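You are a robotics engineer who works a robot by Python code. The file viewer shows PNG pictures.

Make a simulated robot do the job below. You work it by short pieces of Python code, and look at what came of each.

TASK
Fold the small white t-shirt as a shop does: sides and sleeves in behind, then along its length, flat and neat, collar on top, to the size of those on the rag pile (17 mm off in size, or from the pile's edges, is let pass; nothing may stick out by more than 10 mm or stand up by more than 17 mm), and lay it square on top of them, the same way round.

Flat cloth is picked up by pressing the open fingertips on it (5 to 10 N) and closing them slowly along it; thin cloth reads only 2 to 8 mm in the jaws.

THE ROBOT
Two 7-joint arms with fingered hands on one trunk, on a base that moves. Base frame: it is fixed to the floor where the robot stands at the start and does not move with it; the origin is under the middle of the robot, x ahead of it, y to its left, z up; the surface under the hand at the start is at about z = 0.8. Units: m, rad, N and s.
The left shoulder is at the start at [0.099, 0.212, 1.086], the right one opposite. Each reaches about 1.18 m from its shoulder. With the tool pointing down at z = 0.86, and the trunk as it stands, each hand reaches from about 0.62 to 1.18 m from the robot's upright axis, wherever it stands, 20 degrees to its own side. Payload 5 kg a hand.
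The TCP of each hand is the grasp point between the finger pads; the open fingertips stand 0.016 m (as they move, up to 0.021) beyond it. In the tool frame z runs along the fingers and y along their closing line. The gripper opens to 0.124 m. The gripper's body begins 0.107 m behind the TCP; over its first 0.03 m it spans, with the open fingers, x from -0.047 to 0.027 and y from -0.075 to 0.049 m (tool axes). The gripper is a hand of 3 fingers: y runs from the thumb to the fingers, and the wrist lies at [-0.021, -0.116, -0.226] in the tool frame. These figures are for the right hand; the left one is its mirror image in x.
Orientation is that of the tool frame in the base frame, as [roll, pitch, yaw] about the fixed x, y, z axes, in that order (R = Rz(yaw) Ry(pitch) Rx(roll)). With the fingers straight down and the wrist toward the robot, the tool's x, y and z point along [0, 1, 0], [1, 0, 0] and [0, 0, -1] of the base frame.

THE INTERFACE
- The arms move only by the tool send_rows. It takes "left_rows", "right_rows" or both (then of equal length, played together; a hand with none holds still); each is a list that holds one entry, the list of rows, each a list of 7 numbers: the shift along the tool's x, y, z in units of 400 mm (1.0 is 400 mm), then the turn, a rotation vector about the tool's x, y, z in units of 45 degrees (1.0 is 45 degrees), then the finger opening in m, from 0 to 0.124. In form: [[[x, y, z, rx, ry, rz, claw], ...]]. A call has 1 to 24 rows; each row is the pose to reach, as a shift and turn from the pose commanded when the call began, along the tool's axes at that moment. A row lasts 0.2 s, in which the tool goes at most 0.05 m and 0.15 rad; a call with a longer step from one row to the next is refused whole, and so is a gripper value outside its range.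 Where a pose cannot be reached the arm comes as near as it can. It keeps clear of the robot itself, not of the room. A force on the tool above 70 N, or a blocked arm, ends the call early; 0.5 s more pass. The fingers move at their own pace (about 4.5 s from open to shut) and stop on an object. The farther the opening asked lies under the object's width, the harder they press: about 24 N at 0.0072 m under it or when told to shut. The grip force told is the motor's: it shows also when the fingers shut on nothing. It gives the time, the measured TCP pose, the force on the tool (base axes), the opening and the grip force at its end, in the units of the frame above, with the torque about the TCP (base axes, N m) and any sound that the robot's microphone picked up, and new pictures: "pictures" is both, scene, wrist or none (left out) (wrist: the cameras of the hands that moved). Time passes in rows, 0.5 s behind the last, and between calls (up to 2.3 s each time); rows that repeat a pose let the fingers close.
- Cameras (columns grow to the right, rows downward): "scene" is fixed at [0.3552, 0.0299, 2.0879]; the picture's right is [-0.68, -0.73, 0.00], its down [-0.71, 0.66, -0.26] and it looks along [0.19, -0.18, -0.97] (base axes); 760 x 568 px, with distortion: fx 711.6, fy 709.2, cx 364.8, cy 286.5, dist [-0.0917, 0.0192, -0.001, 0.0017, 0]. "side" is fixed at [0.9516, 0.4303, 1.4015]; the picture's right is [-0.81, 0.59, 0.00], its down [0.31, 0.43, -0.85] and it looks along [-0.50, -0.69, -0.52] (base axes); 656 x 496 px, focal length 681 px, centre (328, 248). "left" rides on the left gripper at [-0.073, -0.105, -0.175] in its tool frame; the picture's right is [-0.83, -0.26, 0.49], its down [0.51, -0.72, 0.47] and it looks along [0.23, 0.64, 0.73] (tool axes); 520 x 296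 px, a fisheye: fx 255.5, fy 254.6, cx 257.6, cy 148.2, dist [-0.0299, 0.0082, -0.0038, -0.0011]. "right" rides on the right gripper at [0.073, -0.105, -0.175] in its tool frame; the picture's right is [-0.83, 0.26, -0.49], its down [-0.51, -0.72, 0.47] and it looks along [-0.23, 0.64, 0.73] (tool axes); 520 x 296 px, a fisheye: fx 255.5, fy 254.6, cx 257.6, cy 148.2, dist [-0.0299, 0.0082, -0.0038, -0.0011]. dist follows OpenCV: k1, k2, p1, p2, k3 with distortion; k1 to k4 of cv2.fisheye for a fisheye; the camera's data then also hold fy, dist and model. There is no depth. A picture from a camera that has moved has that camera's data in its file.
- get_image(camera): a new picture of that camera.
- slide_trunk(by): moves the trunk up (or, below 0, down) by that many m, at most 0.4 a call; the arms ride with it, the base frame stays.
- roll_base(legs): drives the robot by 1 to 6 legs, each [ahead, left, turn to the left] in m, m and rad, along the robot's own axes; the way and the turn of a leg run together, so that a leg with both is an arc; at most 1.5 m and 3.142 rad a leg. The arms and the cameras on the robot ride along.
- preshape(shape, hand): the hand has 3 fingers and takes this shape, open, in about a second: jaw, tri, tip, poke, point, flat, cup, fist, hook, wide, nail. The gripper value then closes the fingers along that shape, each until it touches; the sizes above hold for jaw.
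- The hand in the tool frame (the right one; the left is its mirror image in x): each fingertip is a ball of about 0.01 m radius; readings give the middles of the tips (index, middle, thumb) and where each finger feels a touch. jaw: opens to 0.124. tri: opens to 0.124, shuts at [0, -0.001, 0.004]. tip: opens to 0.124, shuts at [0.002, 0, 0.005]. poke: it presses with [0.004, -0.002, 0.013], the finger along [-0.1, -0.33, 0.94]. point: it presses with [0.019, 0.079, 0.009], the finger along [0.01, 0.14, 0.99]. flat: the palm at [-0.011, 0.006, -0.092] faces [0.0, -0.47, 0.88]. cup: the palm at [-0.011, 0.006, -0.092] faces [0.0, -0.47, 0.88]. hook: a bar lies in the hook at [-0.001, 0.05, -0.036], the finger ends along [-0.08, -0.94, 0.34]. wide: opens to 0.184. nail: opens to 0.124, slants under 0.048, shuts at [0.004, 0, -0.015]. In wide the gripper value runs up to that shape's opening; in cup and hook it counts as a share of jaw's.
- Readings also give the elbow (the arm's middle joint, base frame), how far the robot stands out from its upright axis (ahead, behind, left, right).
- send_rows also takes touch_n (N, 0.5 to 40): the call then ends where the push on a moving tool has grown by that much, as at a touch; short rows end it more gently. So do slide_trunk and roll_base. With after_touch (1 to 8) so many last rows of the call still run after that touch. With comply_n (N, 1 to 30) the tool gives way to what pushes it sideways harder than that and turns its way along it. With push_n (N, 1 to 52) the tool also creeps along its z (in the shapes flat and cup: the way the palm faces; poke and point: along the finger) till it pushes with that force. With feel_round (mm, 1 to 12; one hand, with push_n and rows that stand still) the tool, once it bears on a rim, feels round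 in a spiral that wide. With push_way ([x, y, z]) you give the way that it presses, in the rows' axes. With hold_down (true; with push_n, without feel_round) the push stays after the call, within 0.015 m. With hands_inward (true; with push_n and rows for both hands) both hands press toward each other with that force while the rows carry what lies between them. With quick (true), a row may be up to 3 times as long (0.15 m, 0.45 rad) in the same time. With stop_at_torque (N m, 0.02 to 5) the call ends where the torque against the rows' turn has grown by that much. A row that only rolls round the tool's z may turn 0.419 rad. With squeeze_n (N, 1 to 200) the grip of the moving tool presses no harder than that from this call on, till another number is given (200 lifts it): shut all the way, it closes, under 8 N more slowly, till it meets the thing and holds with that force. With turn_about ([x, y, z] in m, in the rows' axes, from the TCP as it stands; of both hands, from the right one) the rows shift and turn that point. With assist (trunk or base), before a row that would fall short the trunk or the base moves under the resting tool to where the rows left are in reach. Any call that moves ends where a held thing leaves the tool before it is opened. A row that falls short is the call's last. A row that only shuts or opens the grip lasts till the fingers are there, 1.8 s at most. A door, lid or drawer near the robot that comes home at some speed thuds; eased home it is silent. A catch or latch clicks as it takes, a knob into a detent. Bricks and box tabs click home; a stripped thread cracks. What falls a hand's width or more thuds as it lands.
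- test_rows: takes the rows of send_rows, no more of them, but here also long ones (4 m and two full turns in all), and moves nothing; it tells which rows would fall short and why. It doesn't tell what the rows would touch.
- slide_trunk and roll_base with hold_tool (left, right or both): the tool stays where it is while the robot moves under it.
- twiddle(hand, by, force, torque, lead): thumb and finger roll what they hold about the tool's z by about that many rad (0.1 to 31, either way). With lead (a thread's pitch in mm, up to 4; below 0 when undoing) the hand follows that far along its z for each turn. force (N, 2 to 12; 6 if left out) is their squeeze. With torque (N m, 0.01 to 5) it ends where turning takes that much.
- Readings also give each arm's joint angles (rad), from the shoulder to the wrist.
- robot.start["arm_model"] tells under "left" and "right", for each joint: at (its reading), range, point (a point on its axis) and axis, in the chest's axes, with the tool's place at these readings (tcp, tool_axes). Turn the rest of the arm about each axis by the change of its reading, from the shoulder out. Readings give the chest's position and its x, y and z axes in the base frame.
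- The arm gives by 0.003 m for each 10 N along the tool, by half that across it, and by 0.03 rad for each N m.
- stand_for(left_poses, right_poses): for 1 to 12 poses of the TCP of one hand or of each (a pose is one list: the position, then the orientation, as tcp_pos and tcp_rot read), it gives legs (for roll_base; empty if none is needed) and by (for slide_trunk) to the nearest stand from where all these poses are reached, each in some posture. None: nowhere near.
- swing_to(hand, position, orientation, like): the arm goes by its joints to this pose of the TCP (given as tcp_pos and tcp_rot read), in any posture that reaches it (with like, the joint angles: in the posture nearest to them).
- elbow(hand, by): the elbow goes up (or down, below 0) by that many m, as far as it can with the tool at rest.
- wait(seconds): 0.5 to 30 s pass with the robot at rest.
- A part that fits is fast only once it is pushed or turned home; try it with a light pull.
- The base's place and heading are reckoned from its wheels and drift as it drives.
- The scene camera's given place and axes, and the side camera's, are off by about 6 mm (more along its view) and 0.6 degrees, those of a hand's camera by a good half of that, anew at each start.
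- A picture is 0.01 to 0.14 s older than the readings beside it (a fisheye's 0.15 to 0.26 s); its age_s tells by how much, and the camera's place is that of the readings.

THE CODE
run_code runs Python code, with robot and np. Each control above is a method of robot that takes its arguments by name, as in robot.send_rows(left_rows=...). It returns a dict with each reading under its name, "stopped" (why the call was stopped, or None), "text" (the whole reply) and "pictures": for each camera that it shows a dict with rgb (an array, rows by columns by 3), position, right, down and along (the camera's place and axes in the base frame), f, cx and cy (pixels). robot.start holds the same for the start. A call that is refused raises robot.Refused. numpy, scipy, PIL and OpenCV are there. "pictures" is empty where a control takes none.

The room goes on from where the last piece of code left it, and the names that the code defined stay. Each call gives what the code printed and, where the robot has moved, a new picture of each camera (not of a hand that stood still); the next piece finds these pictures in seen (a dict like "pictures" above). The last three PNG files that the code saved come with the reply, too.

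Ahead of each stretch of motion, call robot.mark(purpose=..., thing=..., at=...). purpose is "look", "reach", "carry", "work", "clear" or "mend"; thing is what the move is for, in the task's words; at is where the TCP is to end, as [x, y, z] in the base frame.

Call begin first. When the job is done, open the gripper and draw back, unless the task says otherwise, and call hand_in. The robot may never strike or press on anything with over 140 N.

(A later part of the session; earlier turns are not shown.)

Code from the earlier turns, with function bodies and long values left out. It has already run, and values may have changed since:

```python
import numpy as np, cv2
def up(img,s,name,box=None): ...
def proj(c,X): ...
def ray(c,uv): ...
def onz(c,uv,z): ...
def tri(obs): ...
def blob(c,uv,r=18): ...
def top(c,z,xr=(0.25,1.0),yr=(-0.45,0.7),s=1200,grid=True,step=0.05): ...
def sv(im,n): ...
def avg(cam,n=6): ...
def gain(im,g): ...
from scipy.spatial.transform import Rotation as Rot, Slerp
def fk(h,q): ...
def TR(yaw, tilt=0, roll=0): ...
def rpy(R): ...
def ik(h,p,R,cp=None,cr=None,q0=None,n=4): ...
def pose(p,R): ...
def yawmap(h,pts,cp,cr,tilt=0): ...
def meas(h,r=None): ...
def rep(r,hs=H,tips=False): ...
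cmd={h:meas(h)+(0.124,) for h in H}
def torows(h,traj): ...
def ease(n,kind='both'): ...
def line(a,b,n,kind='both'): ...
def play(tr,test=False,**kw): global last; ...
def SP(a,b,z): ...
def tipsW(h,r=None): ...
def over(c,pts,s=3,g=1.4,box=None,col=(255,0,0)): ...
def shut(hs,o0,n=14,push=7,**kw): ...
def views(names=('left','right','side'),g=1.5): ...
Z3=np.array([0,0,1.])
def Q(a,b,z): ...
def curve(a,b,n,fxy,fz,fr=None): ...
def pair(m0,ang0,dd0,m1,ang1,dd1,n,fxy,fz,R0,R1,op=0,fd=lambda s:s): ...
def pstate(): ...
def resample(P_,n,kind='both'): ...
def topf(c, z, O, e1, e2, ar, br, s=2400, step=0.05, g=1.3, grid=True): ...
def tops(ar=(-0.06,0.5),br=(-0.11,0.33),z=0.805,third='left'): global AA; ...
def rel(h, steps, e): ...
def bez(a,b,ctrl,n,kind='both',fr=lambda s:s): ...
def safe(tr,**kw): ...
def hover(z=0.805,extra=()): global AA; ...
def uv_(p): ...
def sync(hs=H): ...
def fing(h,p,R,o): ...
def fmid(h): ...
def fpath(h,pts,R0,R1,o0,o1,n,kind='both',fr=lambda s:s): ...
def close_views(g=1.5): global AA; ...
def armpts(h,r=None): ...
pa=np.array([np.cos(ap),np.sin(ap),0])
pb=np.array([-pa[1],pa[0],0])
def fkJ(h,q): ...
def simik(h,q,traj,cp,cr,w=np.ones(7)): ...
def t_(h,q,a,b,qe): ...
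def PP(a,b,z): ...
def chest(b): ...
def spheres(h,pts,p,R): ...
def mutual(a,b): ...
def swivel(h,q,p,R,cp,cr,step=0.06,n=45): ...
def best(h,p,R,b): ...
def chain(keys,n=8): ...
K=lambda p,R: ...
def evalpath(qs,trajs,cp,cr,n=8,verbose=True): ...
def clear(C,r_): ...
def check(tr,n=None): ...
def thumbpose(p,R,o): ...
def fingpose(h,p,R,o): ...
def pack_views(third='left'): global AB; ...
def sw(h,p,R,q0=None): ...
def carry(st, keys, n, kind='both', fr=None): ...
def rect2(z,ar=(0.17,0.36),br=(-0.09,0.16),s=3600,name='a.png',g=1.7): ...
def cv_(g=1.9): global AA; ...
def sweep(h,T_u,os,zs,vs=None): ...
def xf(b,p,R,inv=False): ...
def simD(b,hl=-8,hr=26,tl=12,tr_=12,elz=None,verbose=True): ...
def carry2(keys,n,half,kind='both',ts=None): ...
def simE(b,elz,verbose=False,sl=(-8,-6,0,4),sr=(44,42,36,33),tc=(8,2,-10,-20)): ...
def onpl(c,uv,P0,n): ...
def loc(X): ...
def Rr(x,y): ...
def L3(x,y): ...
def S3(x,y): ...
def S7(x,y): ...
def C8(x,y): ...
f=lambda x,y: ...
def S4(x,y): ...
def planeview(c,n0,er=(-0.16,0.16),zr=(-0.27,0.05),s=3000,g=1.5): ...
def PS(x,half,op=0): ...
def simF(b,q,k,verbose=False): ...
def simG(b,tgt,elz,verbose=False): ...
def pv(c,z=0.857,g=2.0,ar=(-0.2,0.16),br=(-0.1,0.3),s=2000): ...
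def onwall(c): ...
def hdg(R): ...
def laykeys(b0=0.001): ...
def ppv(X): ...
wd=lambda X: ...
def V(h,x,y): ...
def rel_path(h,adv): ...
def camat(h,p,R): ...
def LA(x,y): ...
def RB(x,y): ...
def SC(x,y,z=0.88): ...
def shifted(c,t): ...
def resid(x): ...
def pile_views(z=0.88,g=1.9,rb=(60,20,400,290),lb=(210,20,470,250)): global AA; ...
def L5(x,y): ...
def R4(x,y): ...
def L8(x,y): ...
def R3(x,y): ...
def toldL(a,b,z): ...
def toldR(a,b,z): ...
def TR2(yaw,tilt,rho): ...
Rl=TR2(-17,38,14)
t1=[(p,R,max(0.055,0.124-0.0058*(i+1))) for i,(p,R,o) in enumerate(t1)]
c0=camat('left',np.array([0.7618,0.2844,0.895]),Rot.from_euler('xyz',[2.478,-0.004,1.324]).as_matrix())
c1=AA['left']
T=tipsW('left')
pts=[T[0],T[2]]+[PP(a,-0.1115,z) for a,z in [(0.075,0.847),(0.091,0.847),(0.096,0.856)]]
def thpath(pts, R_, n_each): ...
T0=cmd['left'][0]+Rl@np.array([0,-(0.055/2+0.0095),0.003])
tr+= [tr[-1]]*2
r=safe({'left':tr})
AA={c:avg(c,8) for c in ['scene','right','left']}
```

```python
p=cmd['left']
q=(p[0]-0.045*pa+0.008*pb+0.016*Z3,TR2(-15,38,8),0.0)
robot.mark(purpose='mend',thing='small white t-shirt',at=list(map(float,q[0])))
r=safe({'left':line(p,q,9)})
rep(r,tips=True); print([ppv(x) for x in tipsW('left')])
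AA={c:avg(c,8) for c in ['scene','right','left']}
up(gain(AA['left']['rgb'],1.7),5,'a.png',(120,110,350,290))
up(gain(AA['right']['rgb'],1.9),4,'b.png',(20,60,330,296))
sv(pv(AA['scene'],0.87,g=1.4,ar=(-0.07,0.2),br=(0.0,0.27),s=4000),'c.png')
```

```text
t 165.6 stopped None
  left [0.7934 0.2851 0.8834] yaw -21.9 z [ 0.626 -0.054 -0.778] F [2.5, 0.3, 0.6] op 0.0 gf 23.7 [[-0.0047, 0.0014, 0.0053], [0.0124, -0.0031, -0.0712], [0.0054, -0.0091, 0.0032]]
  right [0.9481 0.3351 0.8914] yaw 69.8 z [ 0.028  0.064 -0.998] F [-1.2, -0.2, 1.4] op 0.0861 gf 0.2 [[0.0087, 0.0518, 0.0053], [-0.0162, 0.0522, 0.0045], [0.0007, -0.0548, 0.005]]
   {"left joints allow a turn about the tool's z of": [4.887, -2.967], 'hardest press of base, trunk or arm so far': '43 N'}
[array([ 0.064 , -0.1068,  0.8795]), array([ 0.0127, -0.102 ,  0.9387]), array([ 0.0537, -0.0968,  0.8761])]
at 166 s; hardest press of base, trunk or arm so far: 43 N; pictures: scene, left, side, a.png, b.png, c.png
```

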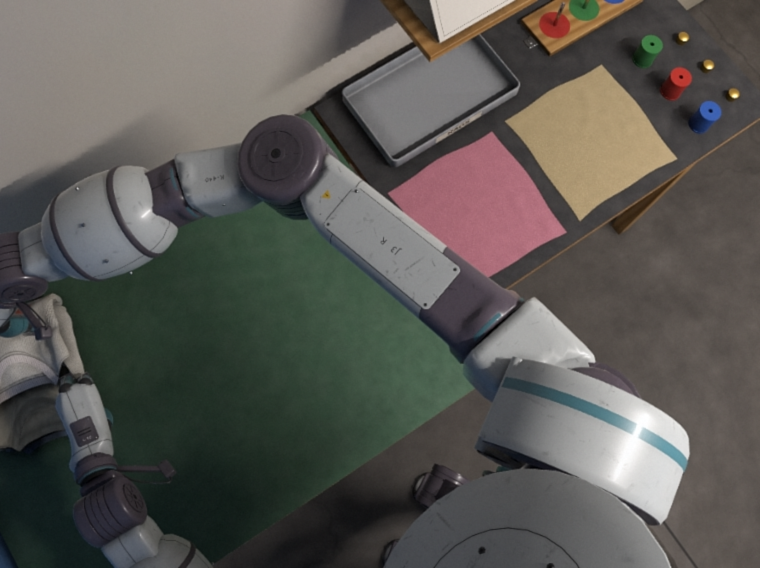

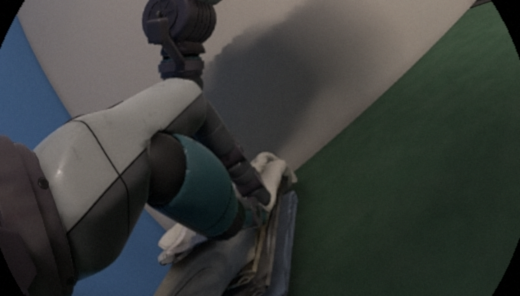

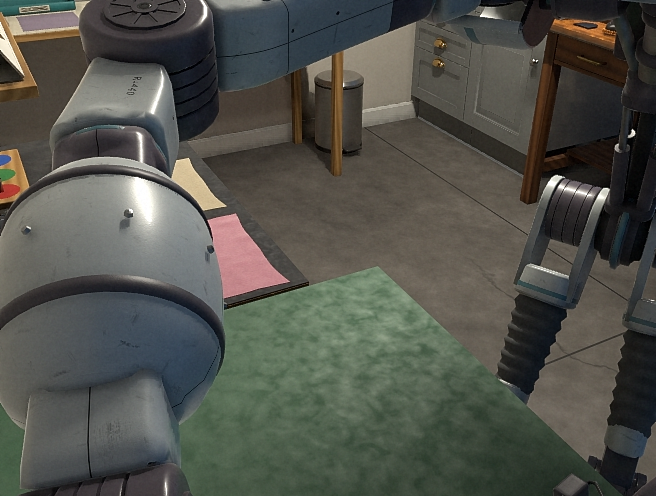

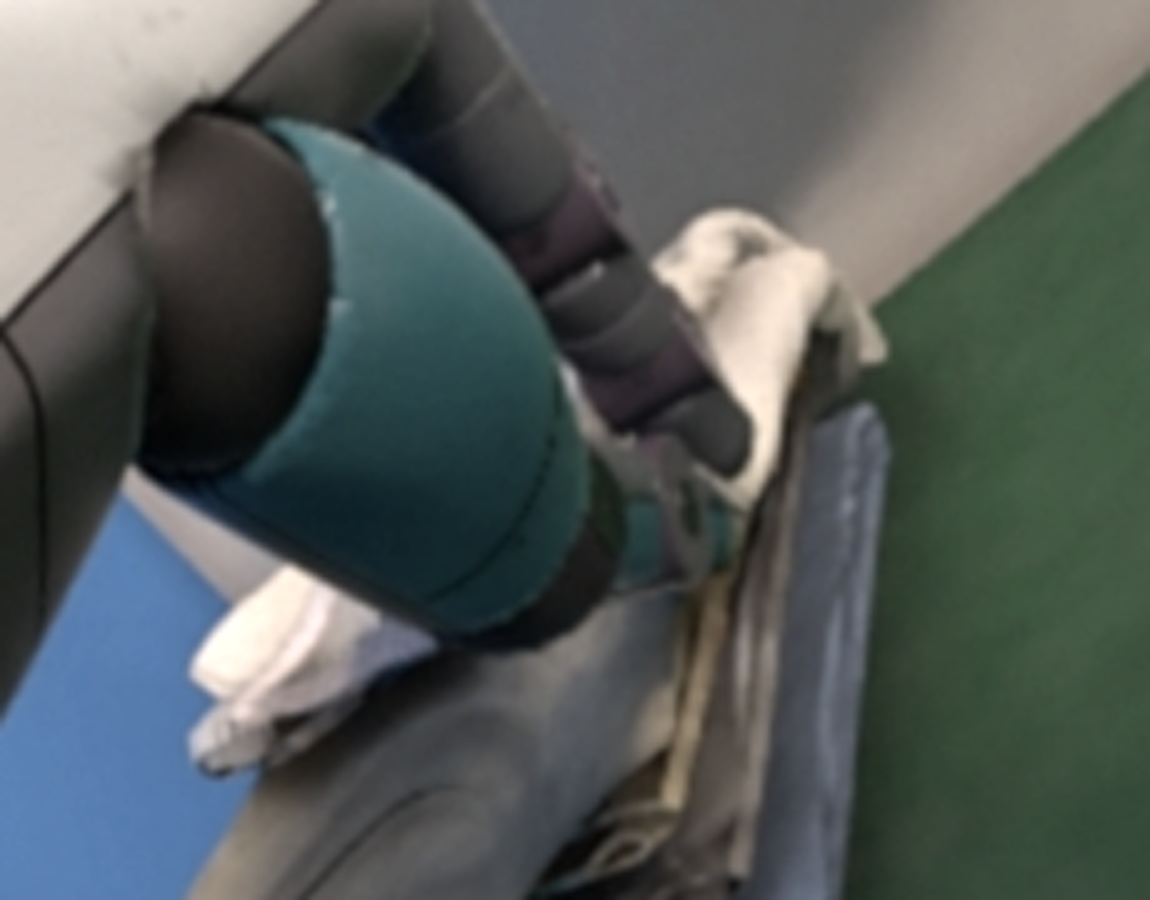

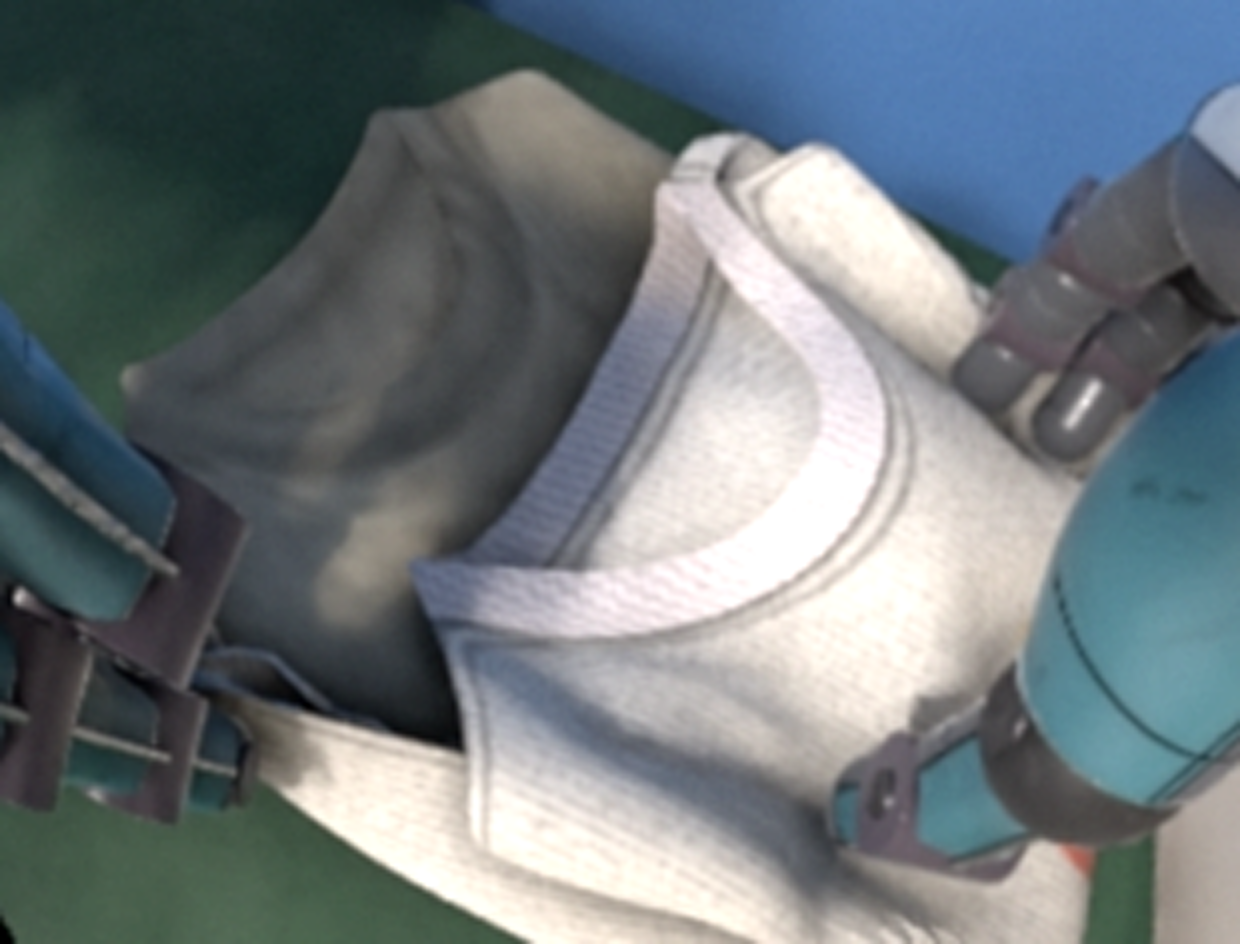

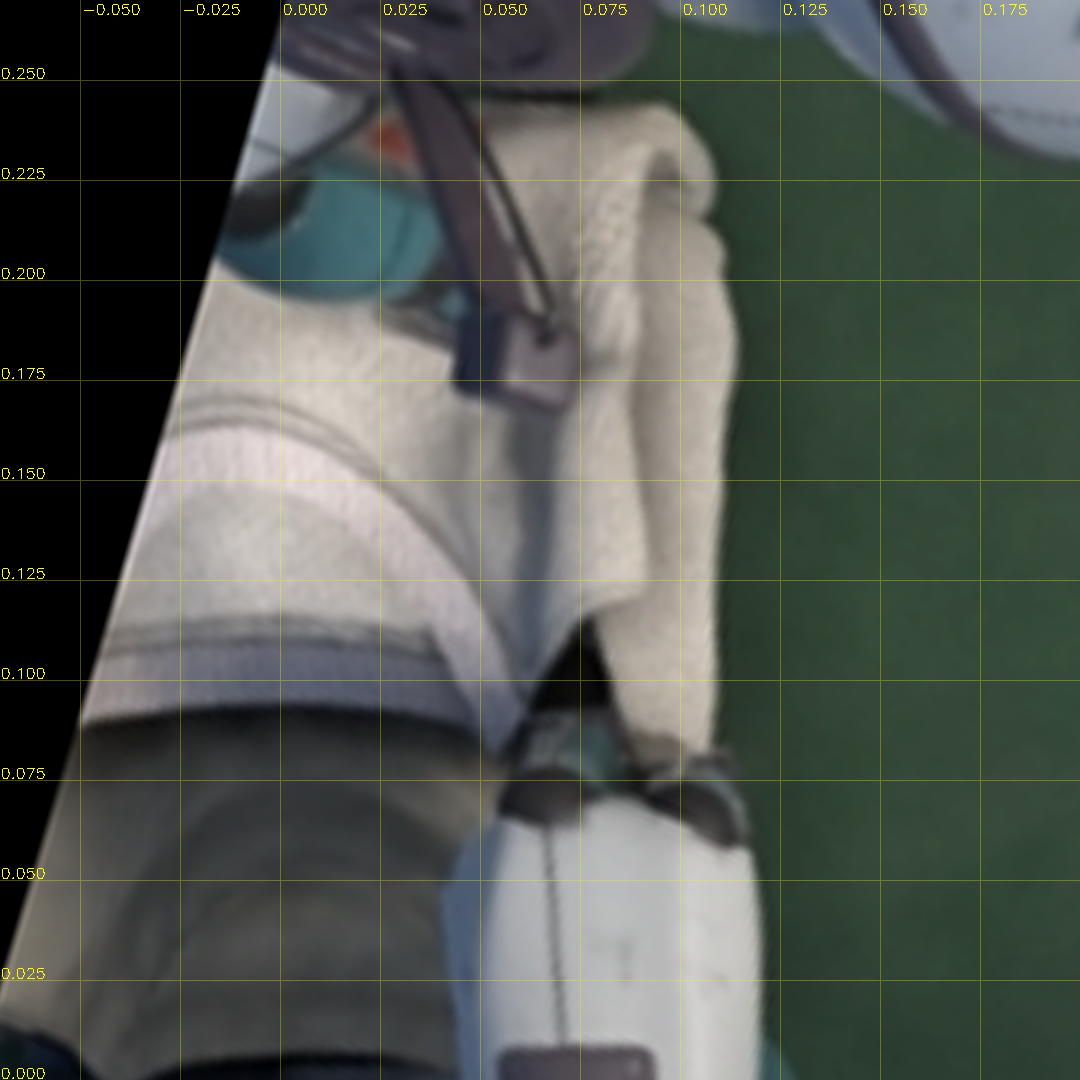

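```python
Tr=tipsW('right'); Fm=(Tr[0]+Tr[1])/2
pr,Rr,orr=cmd['right']; pm,Rm=meas('right')
loc=Rm.T@(Fm-pm)
RS3=TR(70.4,-6)
qr=(pr+Rr@loc-RS3@loc-0.002*Z3,RS3,orr)
pl=cmd['left']; print(ppv(pl[0]))
ql=(PP(0.080,-0.165,0.880),TR2(-12,38,8),0.0)
tl=bez(pl,ql,[PP(0.060,-0.135,0.883)],12)
trr=line(cmd['right'],qr,5)+[qr]*7
tr={'left':tl,'right':trr}
print(check(tr,4))
robot.mark(purpose='mend',thing='small white t-shirt',at=list(map(float,ql[0])))
r=safe(tr)
rep(r,tips=True); print([ppv(x) for x in tipsW('left')],[ppv(x) for x in tipsW('right')])
AA={c:avg(c,8) for c in ['scene','right','left']}
up(gain(AA['left']['rgb'],1.7),5,'a.png',(120,110,350,290))
up(gain(AA['right']['rgb'],1.9),4,'b.png',(20,60,330,296))
sv(pv(AA['scene'],0.87,g=1.4,ar=(-0.07,0.2),br=(0.0,0.27),s=4000),'c.png')
```

```text
[ 0.0587 -0.1037  0.884 ]
   Lpanel Lwall Ltab Rwall Rtab mutual mgL mgR errL errR
0 [ 0.178  0.272  0.038  0.079  0.185  0.079  0.583  0.732 -0.    -0.001] [0.15 0.37 0.84] [ 0.71 -0.13  1.24]
1 [ 0.205  0.268  0.031  0.078  0.195  0.1    0.566  0.716 -0.    -0.   ] [0.15 0.34 0.83] [ 0.71 -0.12  1.24]
2 [ 0.237  0.261  0.027  0.078  0.195  0.106  0.565  0.716 -0.    -0.   ] [0.16 0.32 0.82] [ 0.71 -0.12  1.24]
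[ 0.1783  0.2611  0.0265  0.078   0.1851  0.0787  0.5646  0.7162 -0.0004
 -0.0013]
t 168.6 stopped None
  left [0.7921 0.22   0.879 ] yaw -18.8 z [ 0.628 -0.021 -0.778] F [0.5, 1.0, 0.7] op 0.0 gf 24.0 [[-0.0047, 0.0014, 0.0053], [0.0124, -0.0031, -0.0712], [0.0054, -0.0091, 0.0032]]
  right [0.9491 0.3367 0.8986] yaw 70.1 z [-0.03  -0.097 -0.995] F [-0.2, 0.2, 0.4] op 0.0996 gf 0.2 [[0.0086, 0.0589, 0.0052], [-0.0162, 0.0595, 0.0049], [0.0001, -0.0607, 0.0042]]
   {"left joints allow a turn about the tool's z of": [4.887, -2.793], "right joints allow a turn about the tool's z of": [2.269, -0.698], 'hardest press of base, trunk or arm so far': '43 N'}
[array([ 0.0849, -0.1683,  0.8751]), array([ 0.0334, -0.1661,  0.9343]), array([ 0.074 , -0.1589,  0.8717])] [array([0.1805, 0.056 , 0.8874]), array([0.2053, 0.0565, 0.8878]), array([ 0.1884, -0.0629,  0.9006])]
at 169 s; hardest press of base, trunk or arm so far: 43 N; pictures: scene, right, left, side, a.png, b.png, c.png
```

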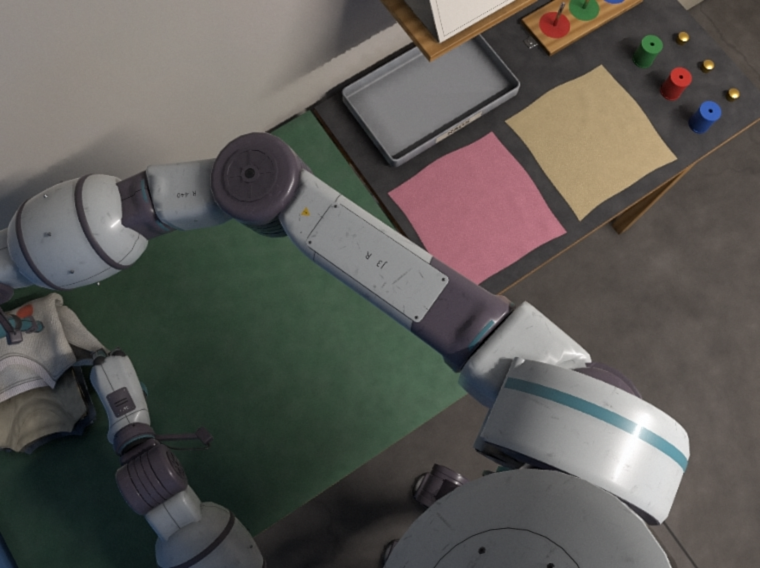

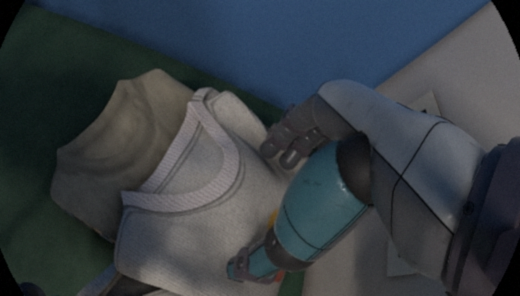

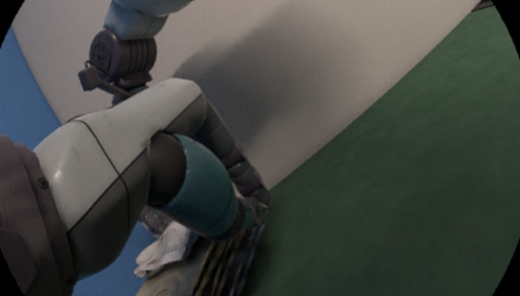

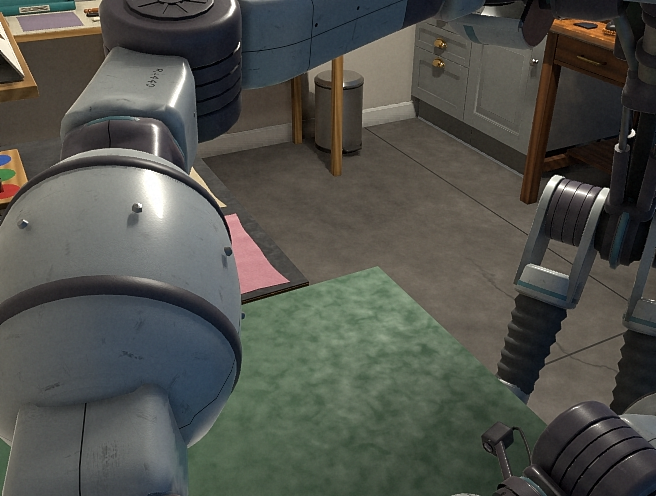

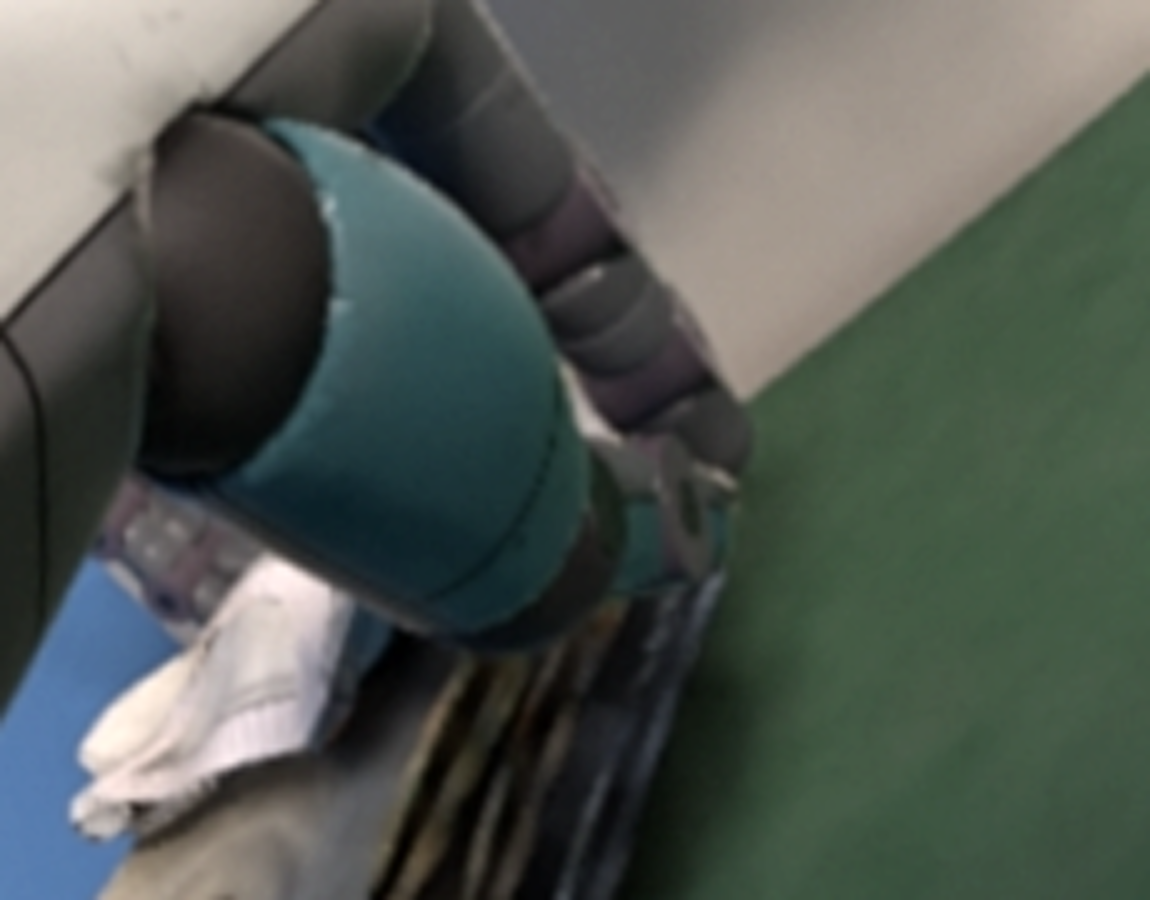

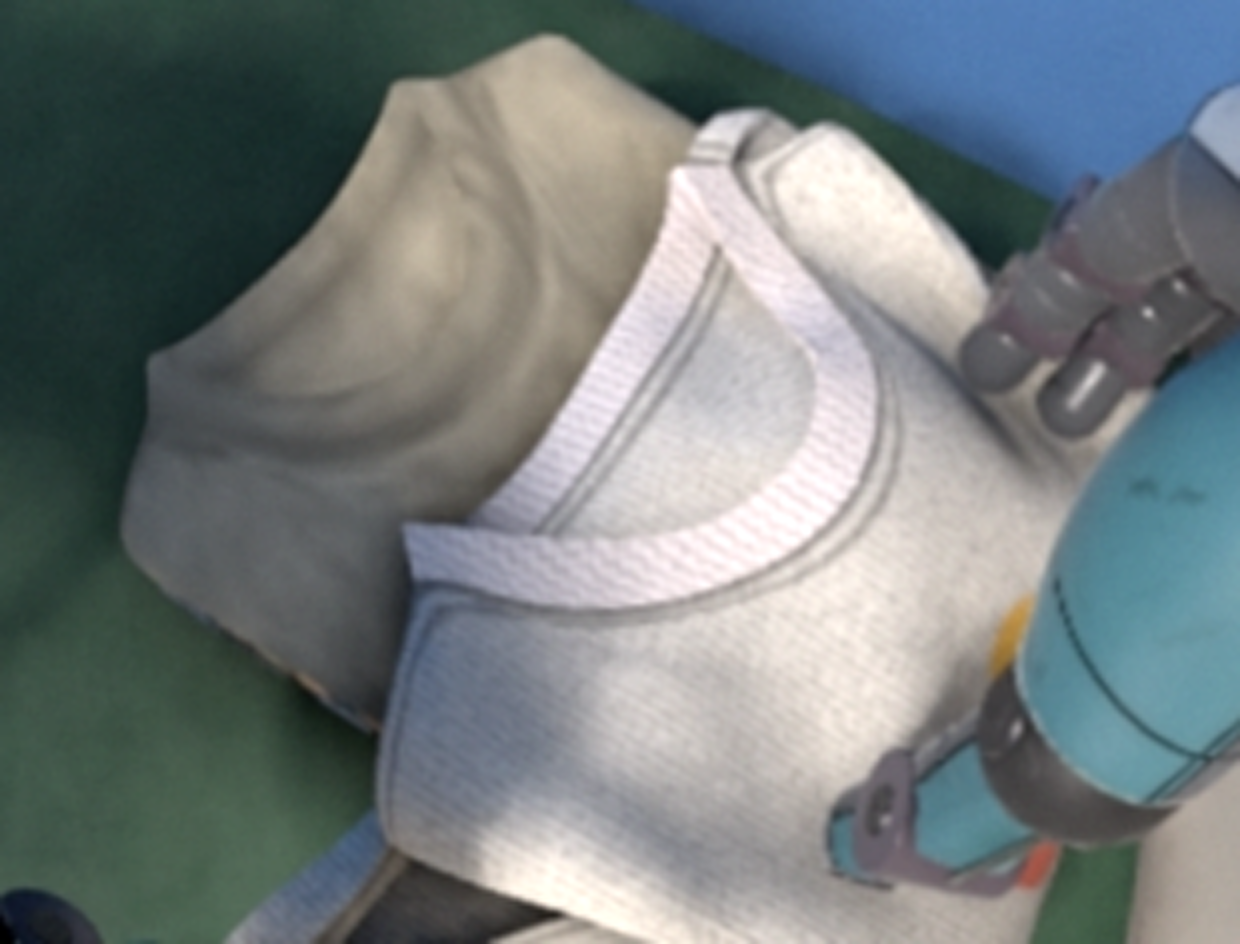

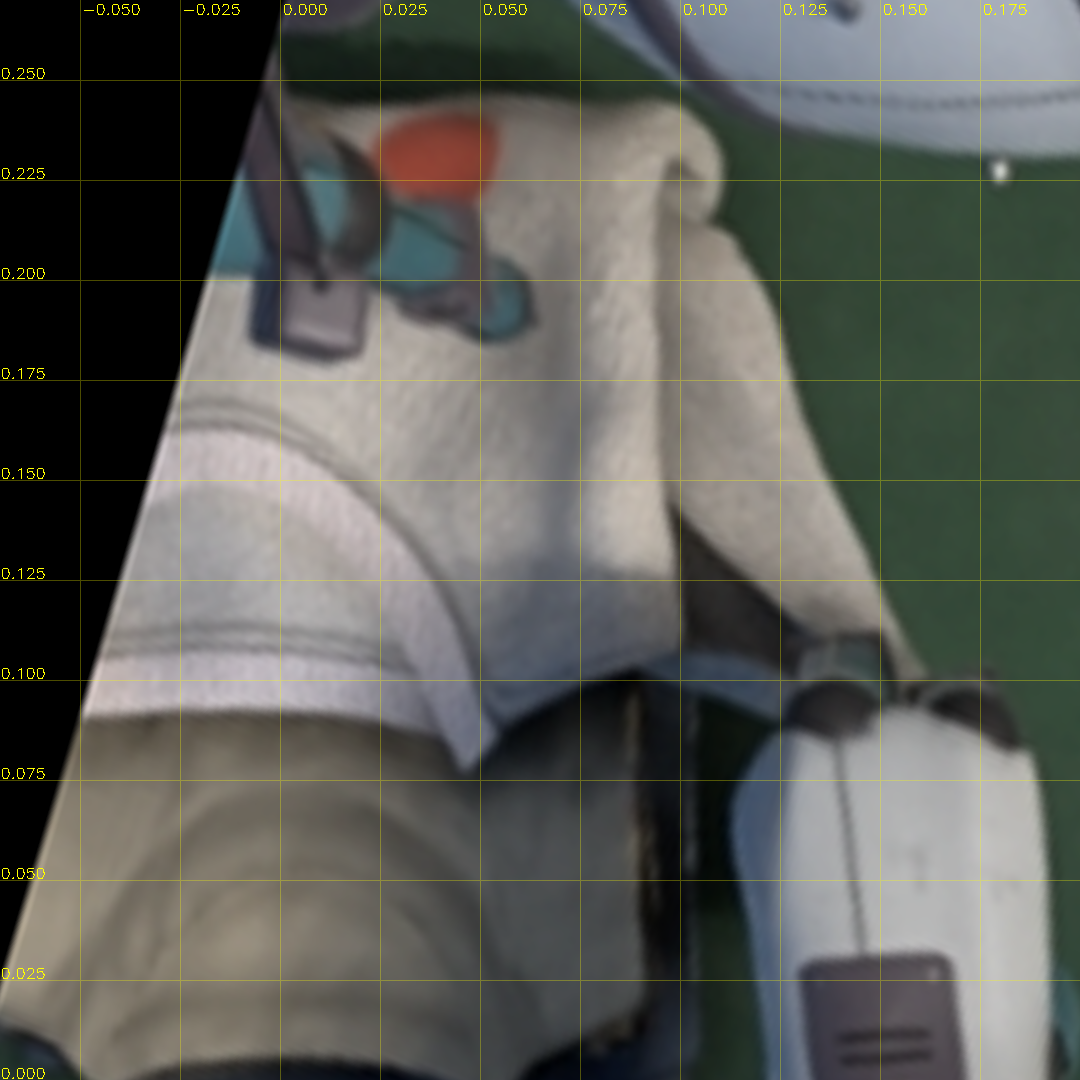

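```python
AA={c:avg(c,14) for c in ['scene','right','left']}
up(gain(AA['scene']['rgb'],2.2),10,'a.png',(30,290,130,400))
up(gain(AA['right']['rgb'],2.6),7,'b.png',(50,200,220,296))
up(gain(AA['left']['rgb'],2.4),9,'c.png',(125,200,245,290))
```

```text
at 169 s; hardest press of base, trunk or arm so far: 43 N; pictures: a.png, b.png, c.png
```

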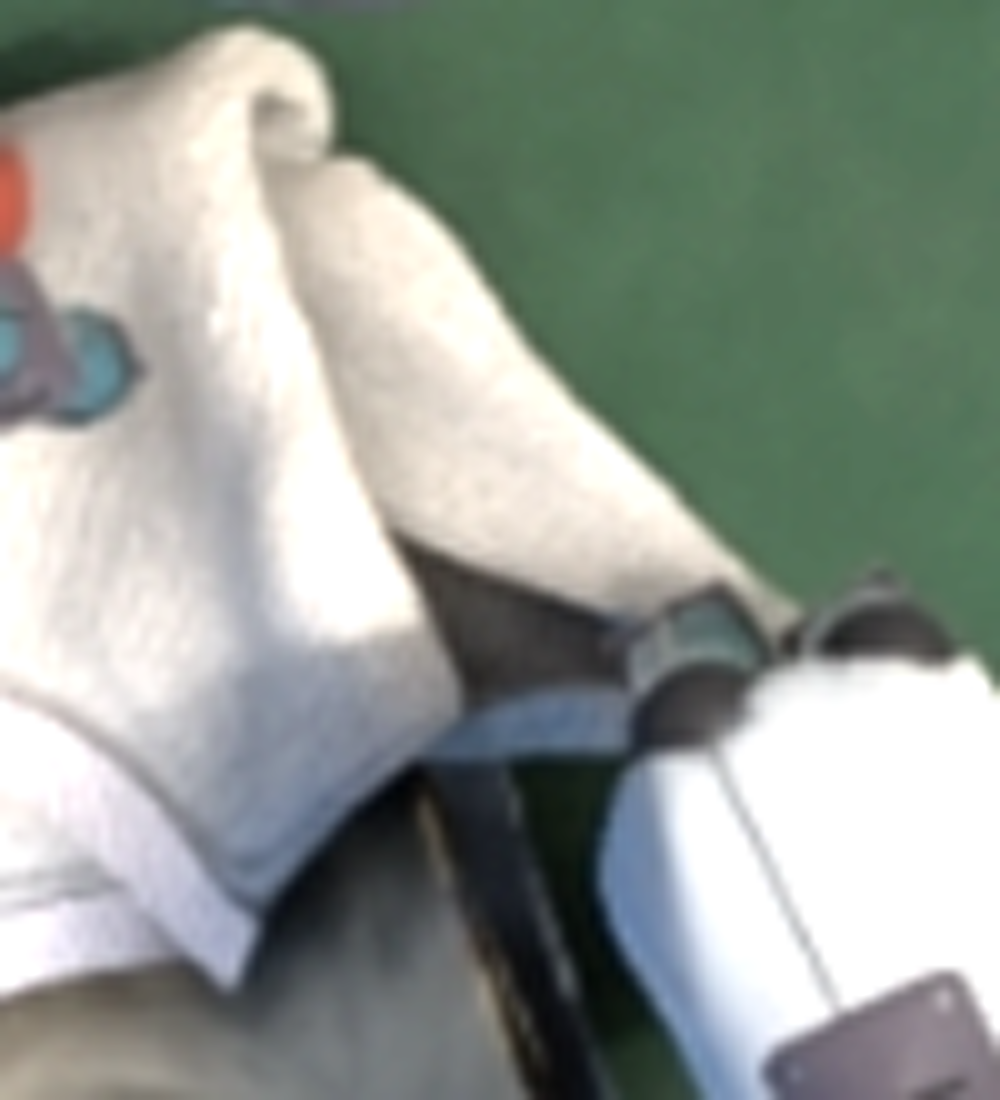

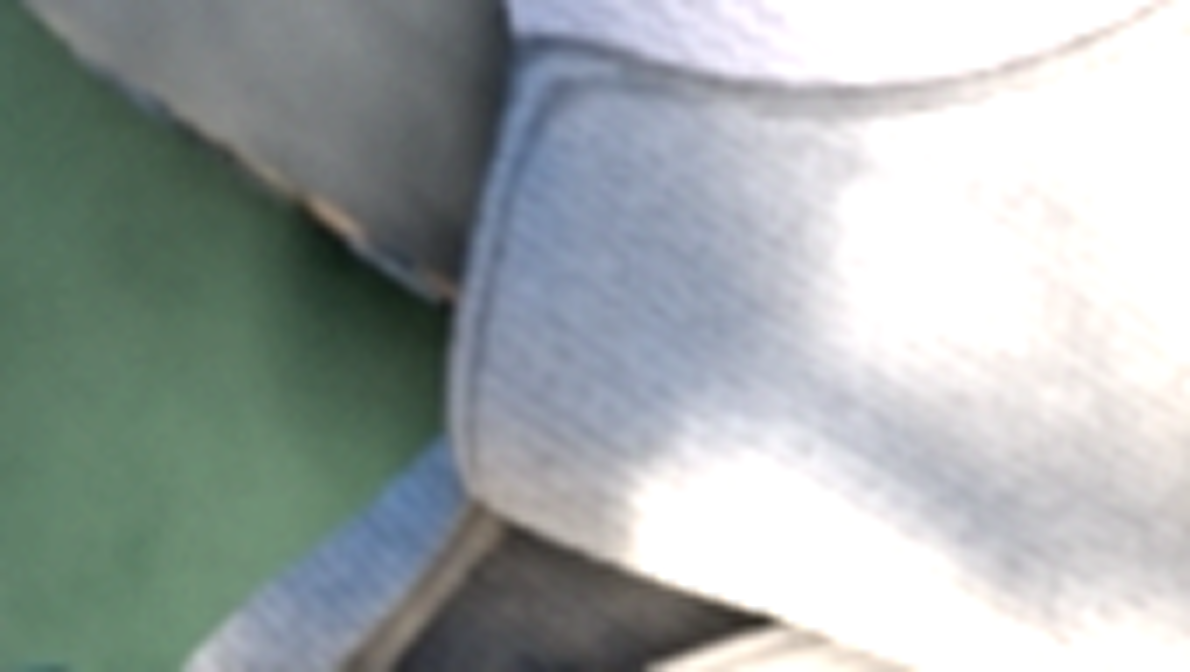

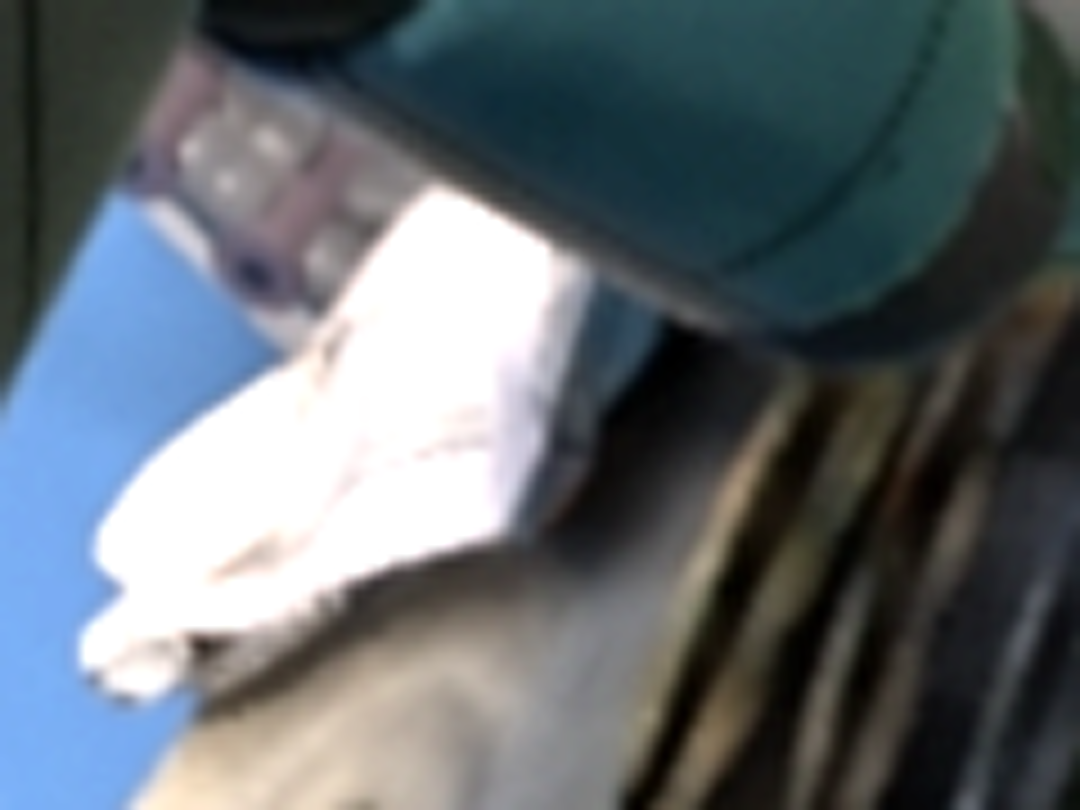

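```python
qr=(cmd['right'][0]-0.005*Z3,RS3,cmd['right'][2])
pl=cmd['left']
ql=(PP(0.045,-0.172,0.868),TR2(-10,38,8),0.0)
tl=line(pl,ql,9)
trr=line(cmd['right'],qr,3)+[qr]*6
tr={'left':tl,'right':trr}
print(check(tr,9))
robot.mark(purpose='mend',thing='small white t-shirt',at=list(map(float,ql[0])))
r=safe(tr)
rep(r,tips=True); print([ppv(x) for x in tipsW('left')],[ppv(x) for x in tipsW('right')], r['left_elbow'])
AA={c:avg(c,10) for c in ['scene','right','left']}
up(gain(AA['left']['rgb'],1.7),5,'a.png',(120,110,350,290))
up(gain(AA['right']['rgb'],1.9),4,'b.png',(20,60,330,296))
sv(pv(AA['scene'],0.87,g=1.8,ar=(-0.07,0.2),br=(0.0,0.27),s=4000),'c.png')
```

```text
Lpanel Lwall Ltab Rwall Rtab mutual mgL mgR errL errR
0 [ 0.248  0.264  0.027  0.078  0.19   0.11   0.498  0.715 -0.    -0.   ] [0.12 0.32 0.82] [ 0.71 -0.12  1.23]
[ 0.2482  0.2637  0.0268  0.078   0.1899  0.1103  0.4982  0.7153 -0.0001
 -0.0002]
t 171.0 stopped None
  left [0.7572 0.2257 0.868 ] yaw -17.1 z [ 0.63  -0.004 -0.777] F [2.1, 1.7, 1.1] op 0.0 gf 24.0 [[-0.0047, 0.0014, 0.0053], [0.0124, -0.0031, -0.0712], [0.0054, -0.0091, 0.0032]]
  right [0.9488 0.3367 0.8948] yaw 70.2 z [-0.031 -0.091 -0.995] F [-1.0, -1.0, 4.0] op 0.0999 gf 0.0 [[0.0083, 0.0601, 0.004], [-0.0162, 0.0586, 0.0047], [0.0001, -0.0607, 0.0042]]
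   {"left joints allow a turn about the tool's z of": [5.061, -2.793], "right joints allow a turn about the tool's z of": [2.269, -0.698], 'hardest press of base, trunk or arm so far': '43 N'}
[array([ 0.0502, -0.1745,  0.8641]), array([-0.0015, -0.1738,  0.9232]), array([ 0.0391, -0.1654,  0.8607])] [array([0.1804, 0.0573, 0.885 ]), array([0.2049, 0.0556, 0.8845]), array([ 0.1881, -0.063 ,  0.8965])] [0.119, 0.3259, 0.8219]
at 171 s; hardest press of base, trunk or arm so far: 43 N; pictures: scene, right, left, side, a.png, b.png, c.png
```

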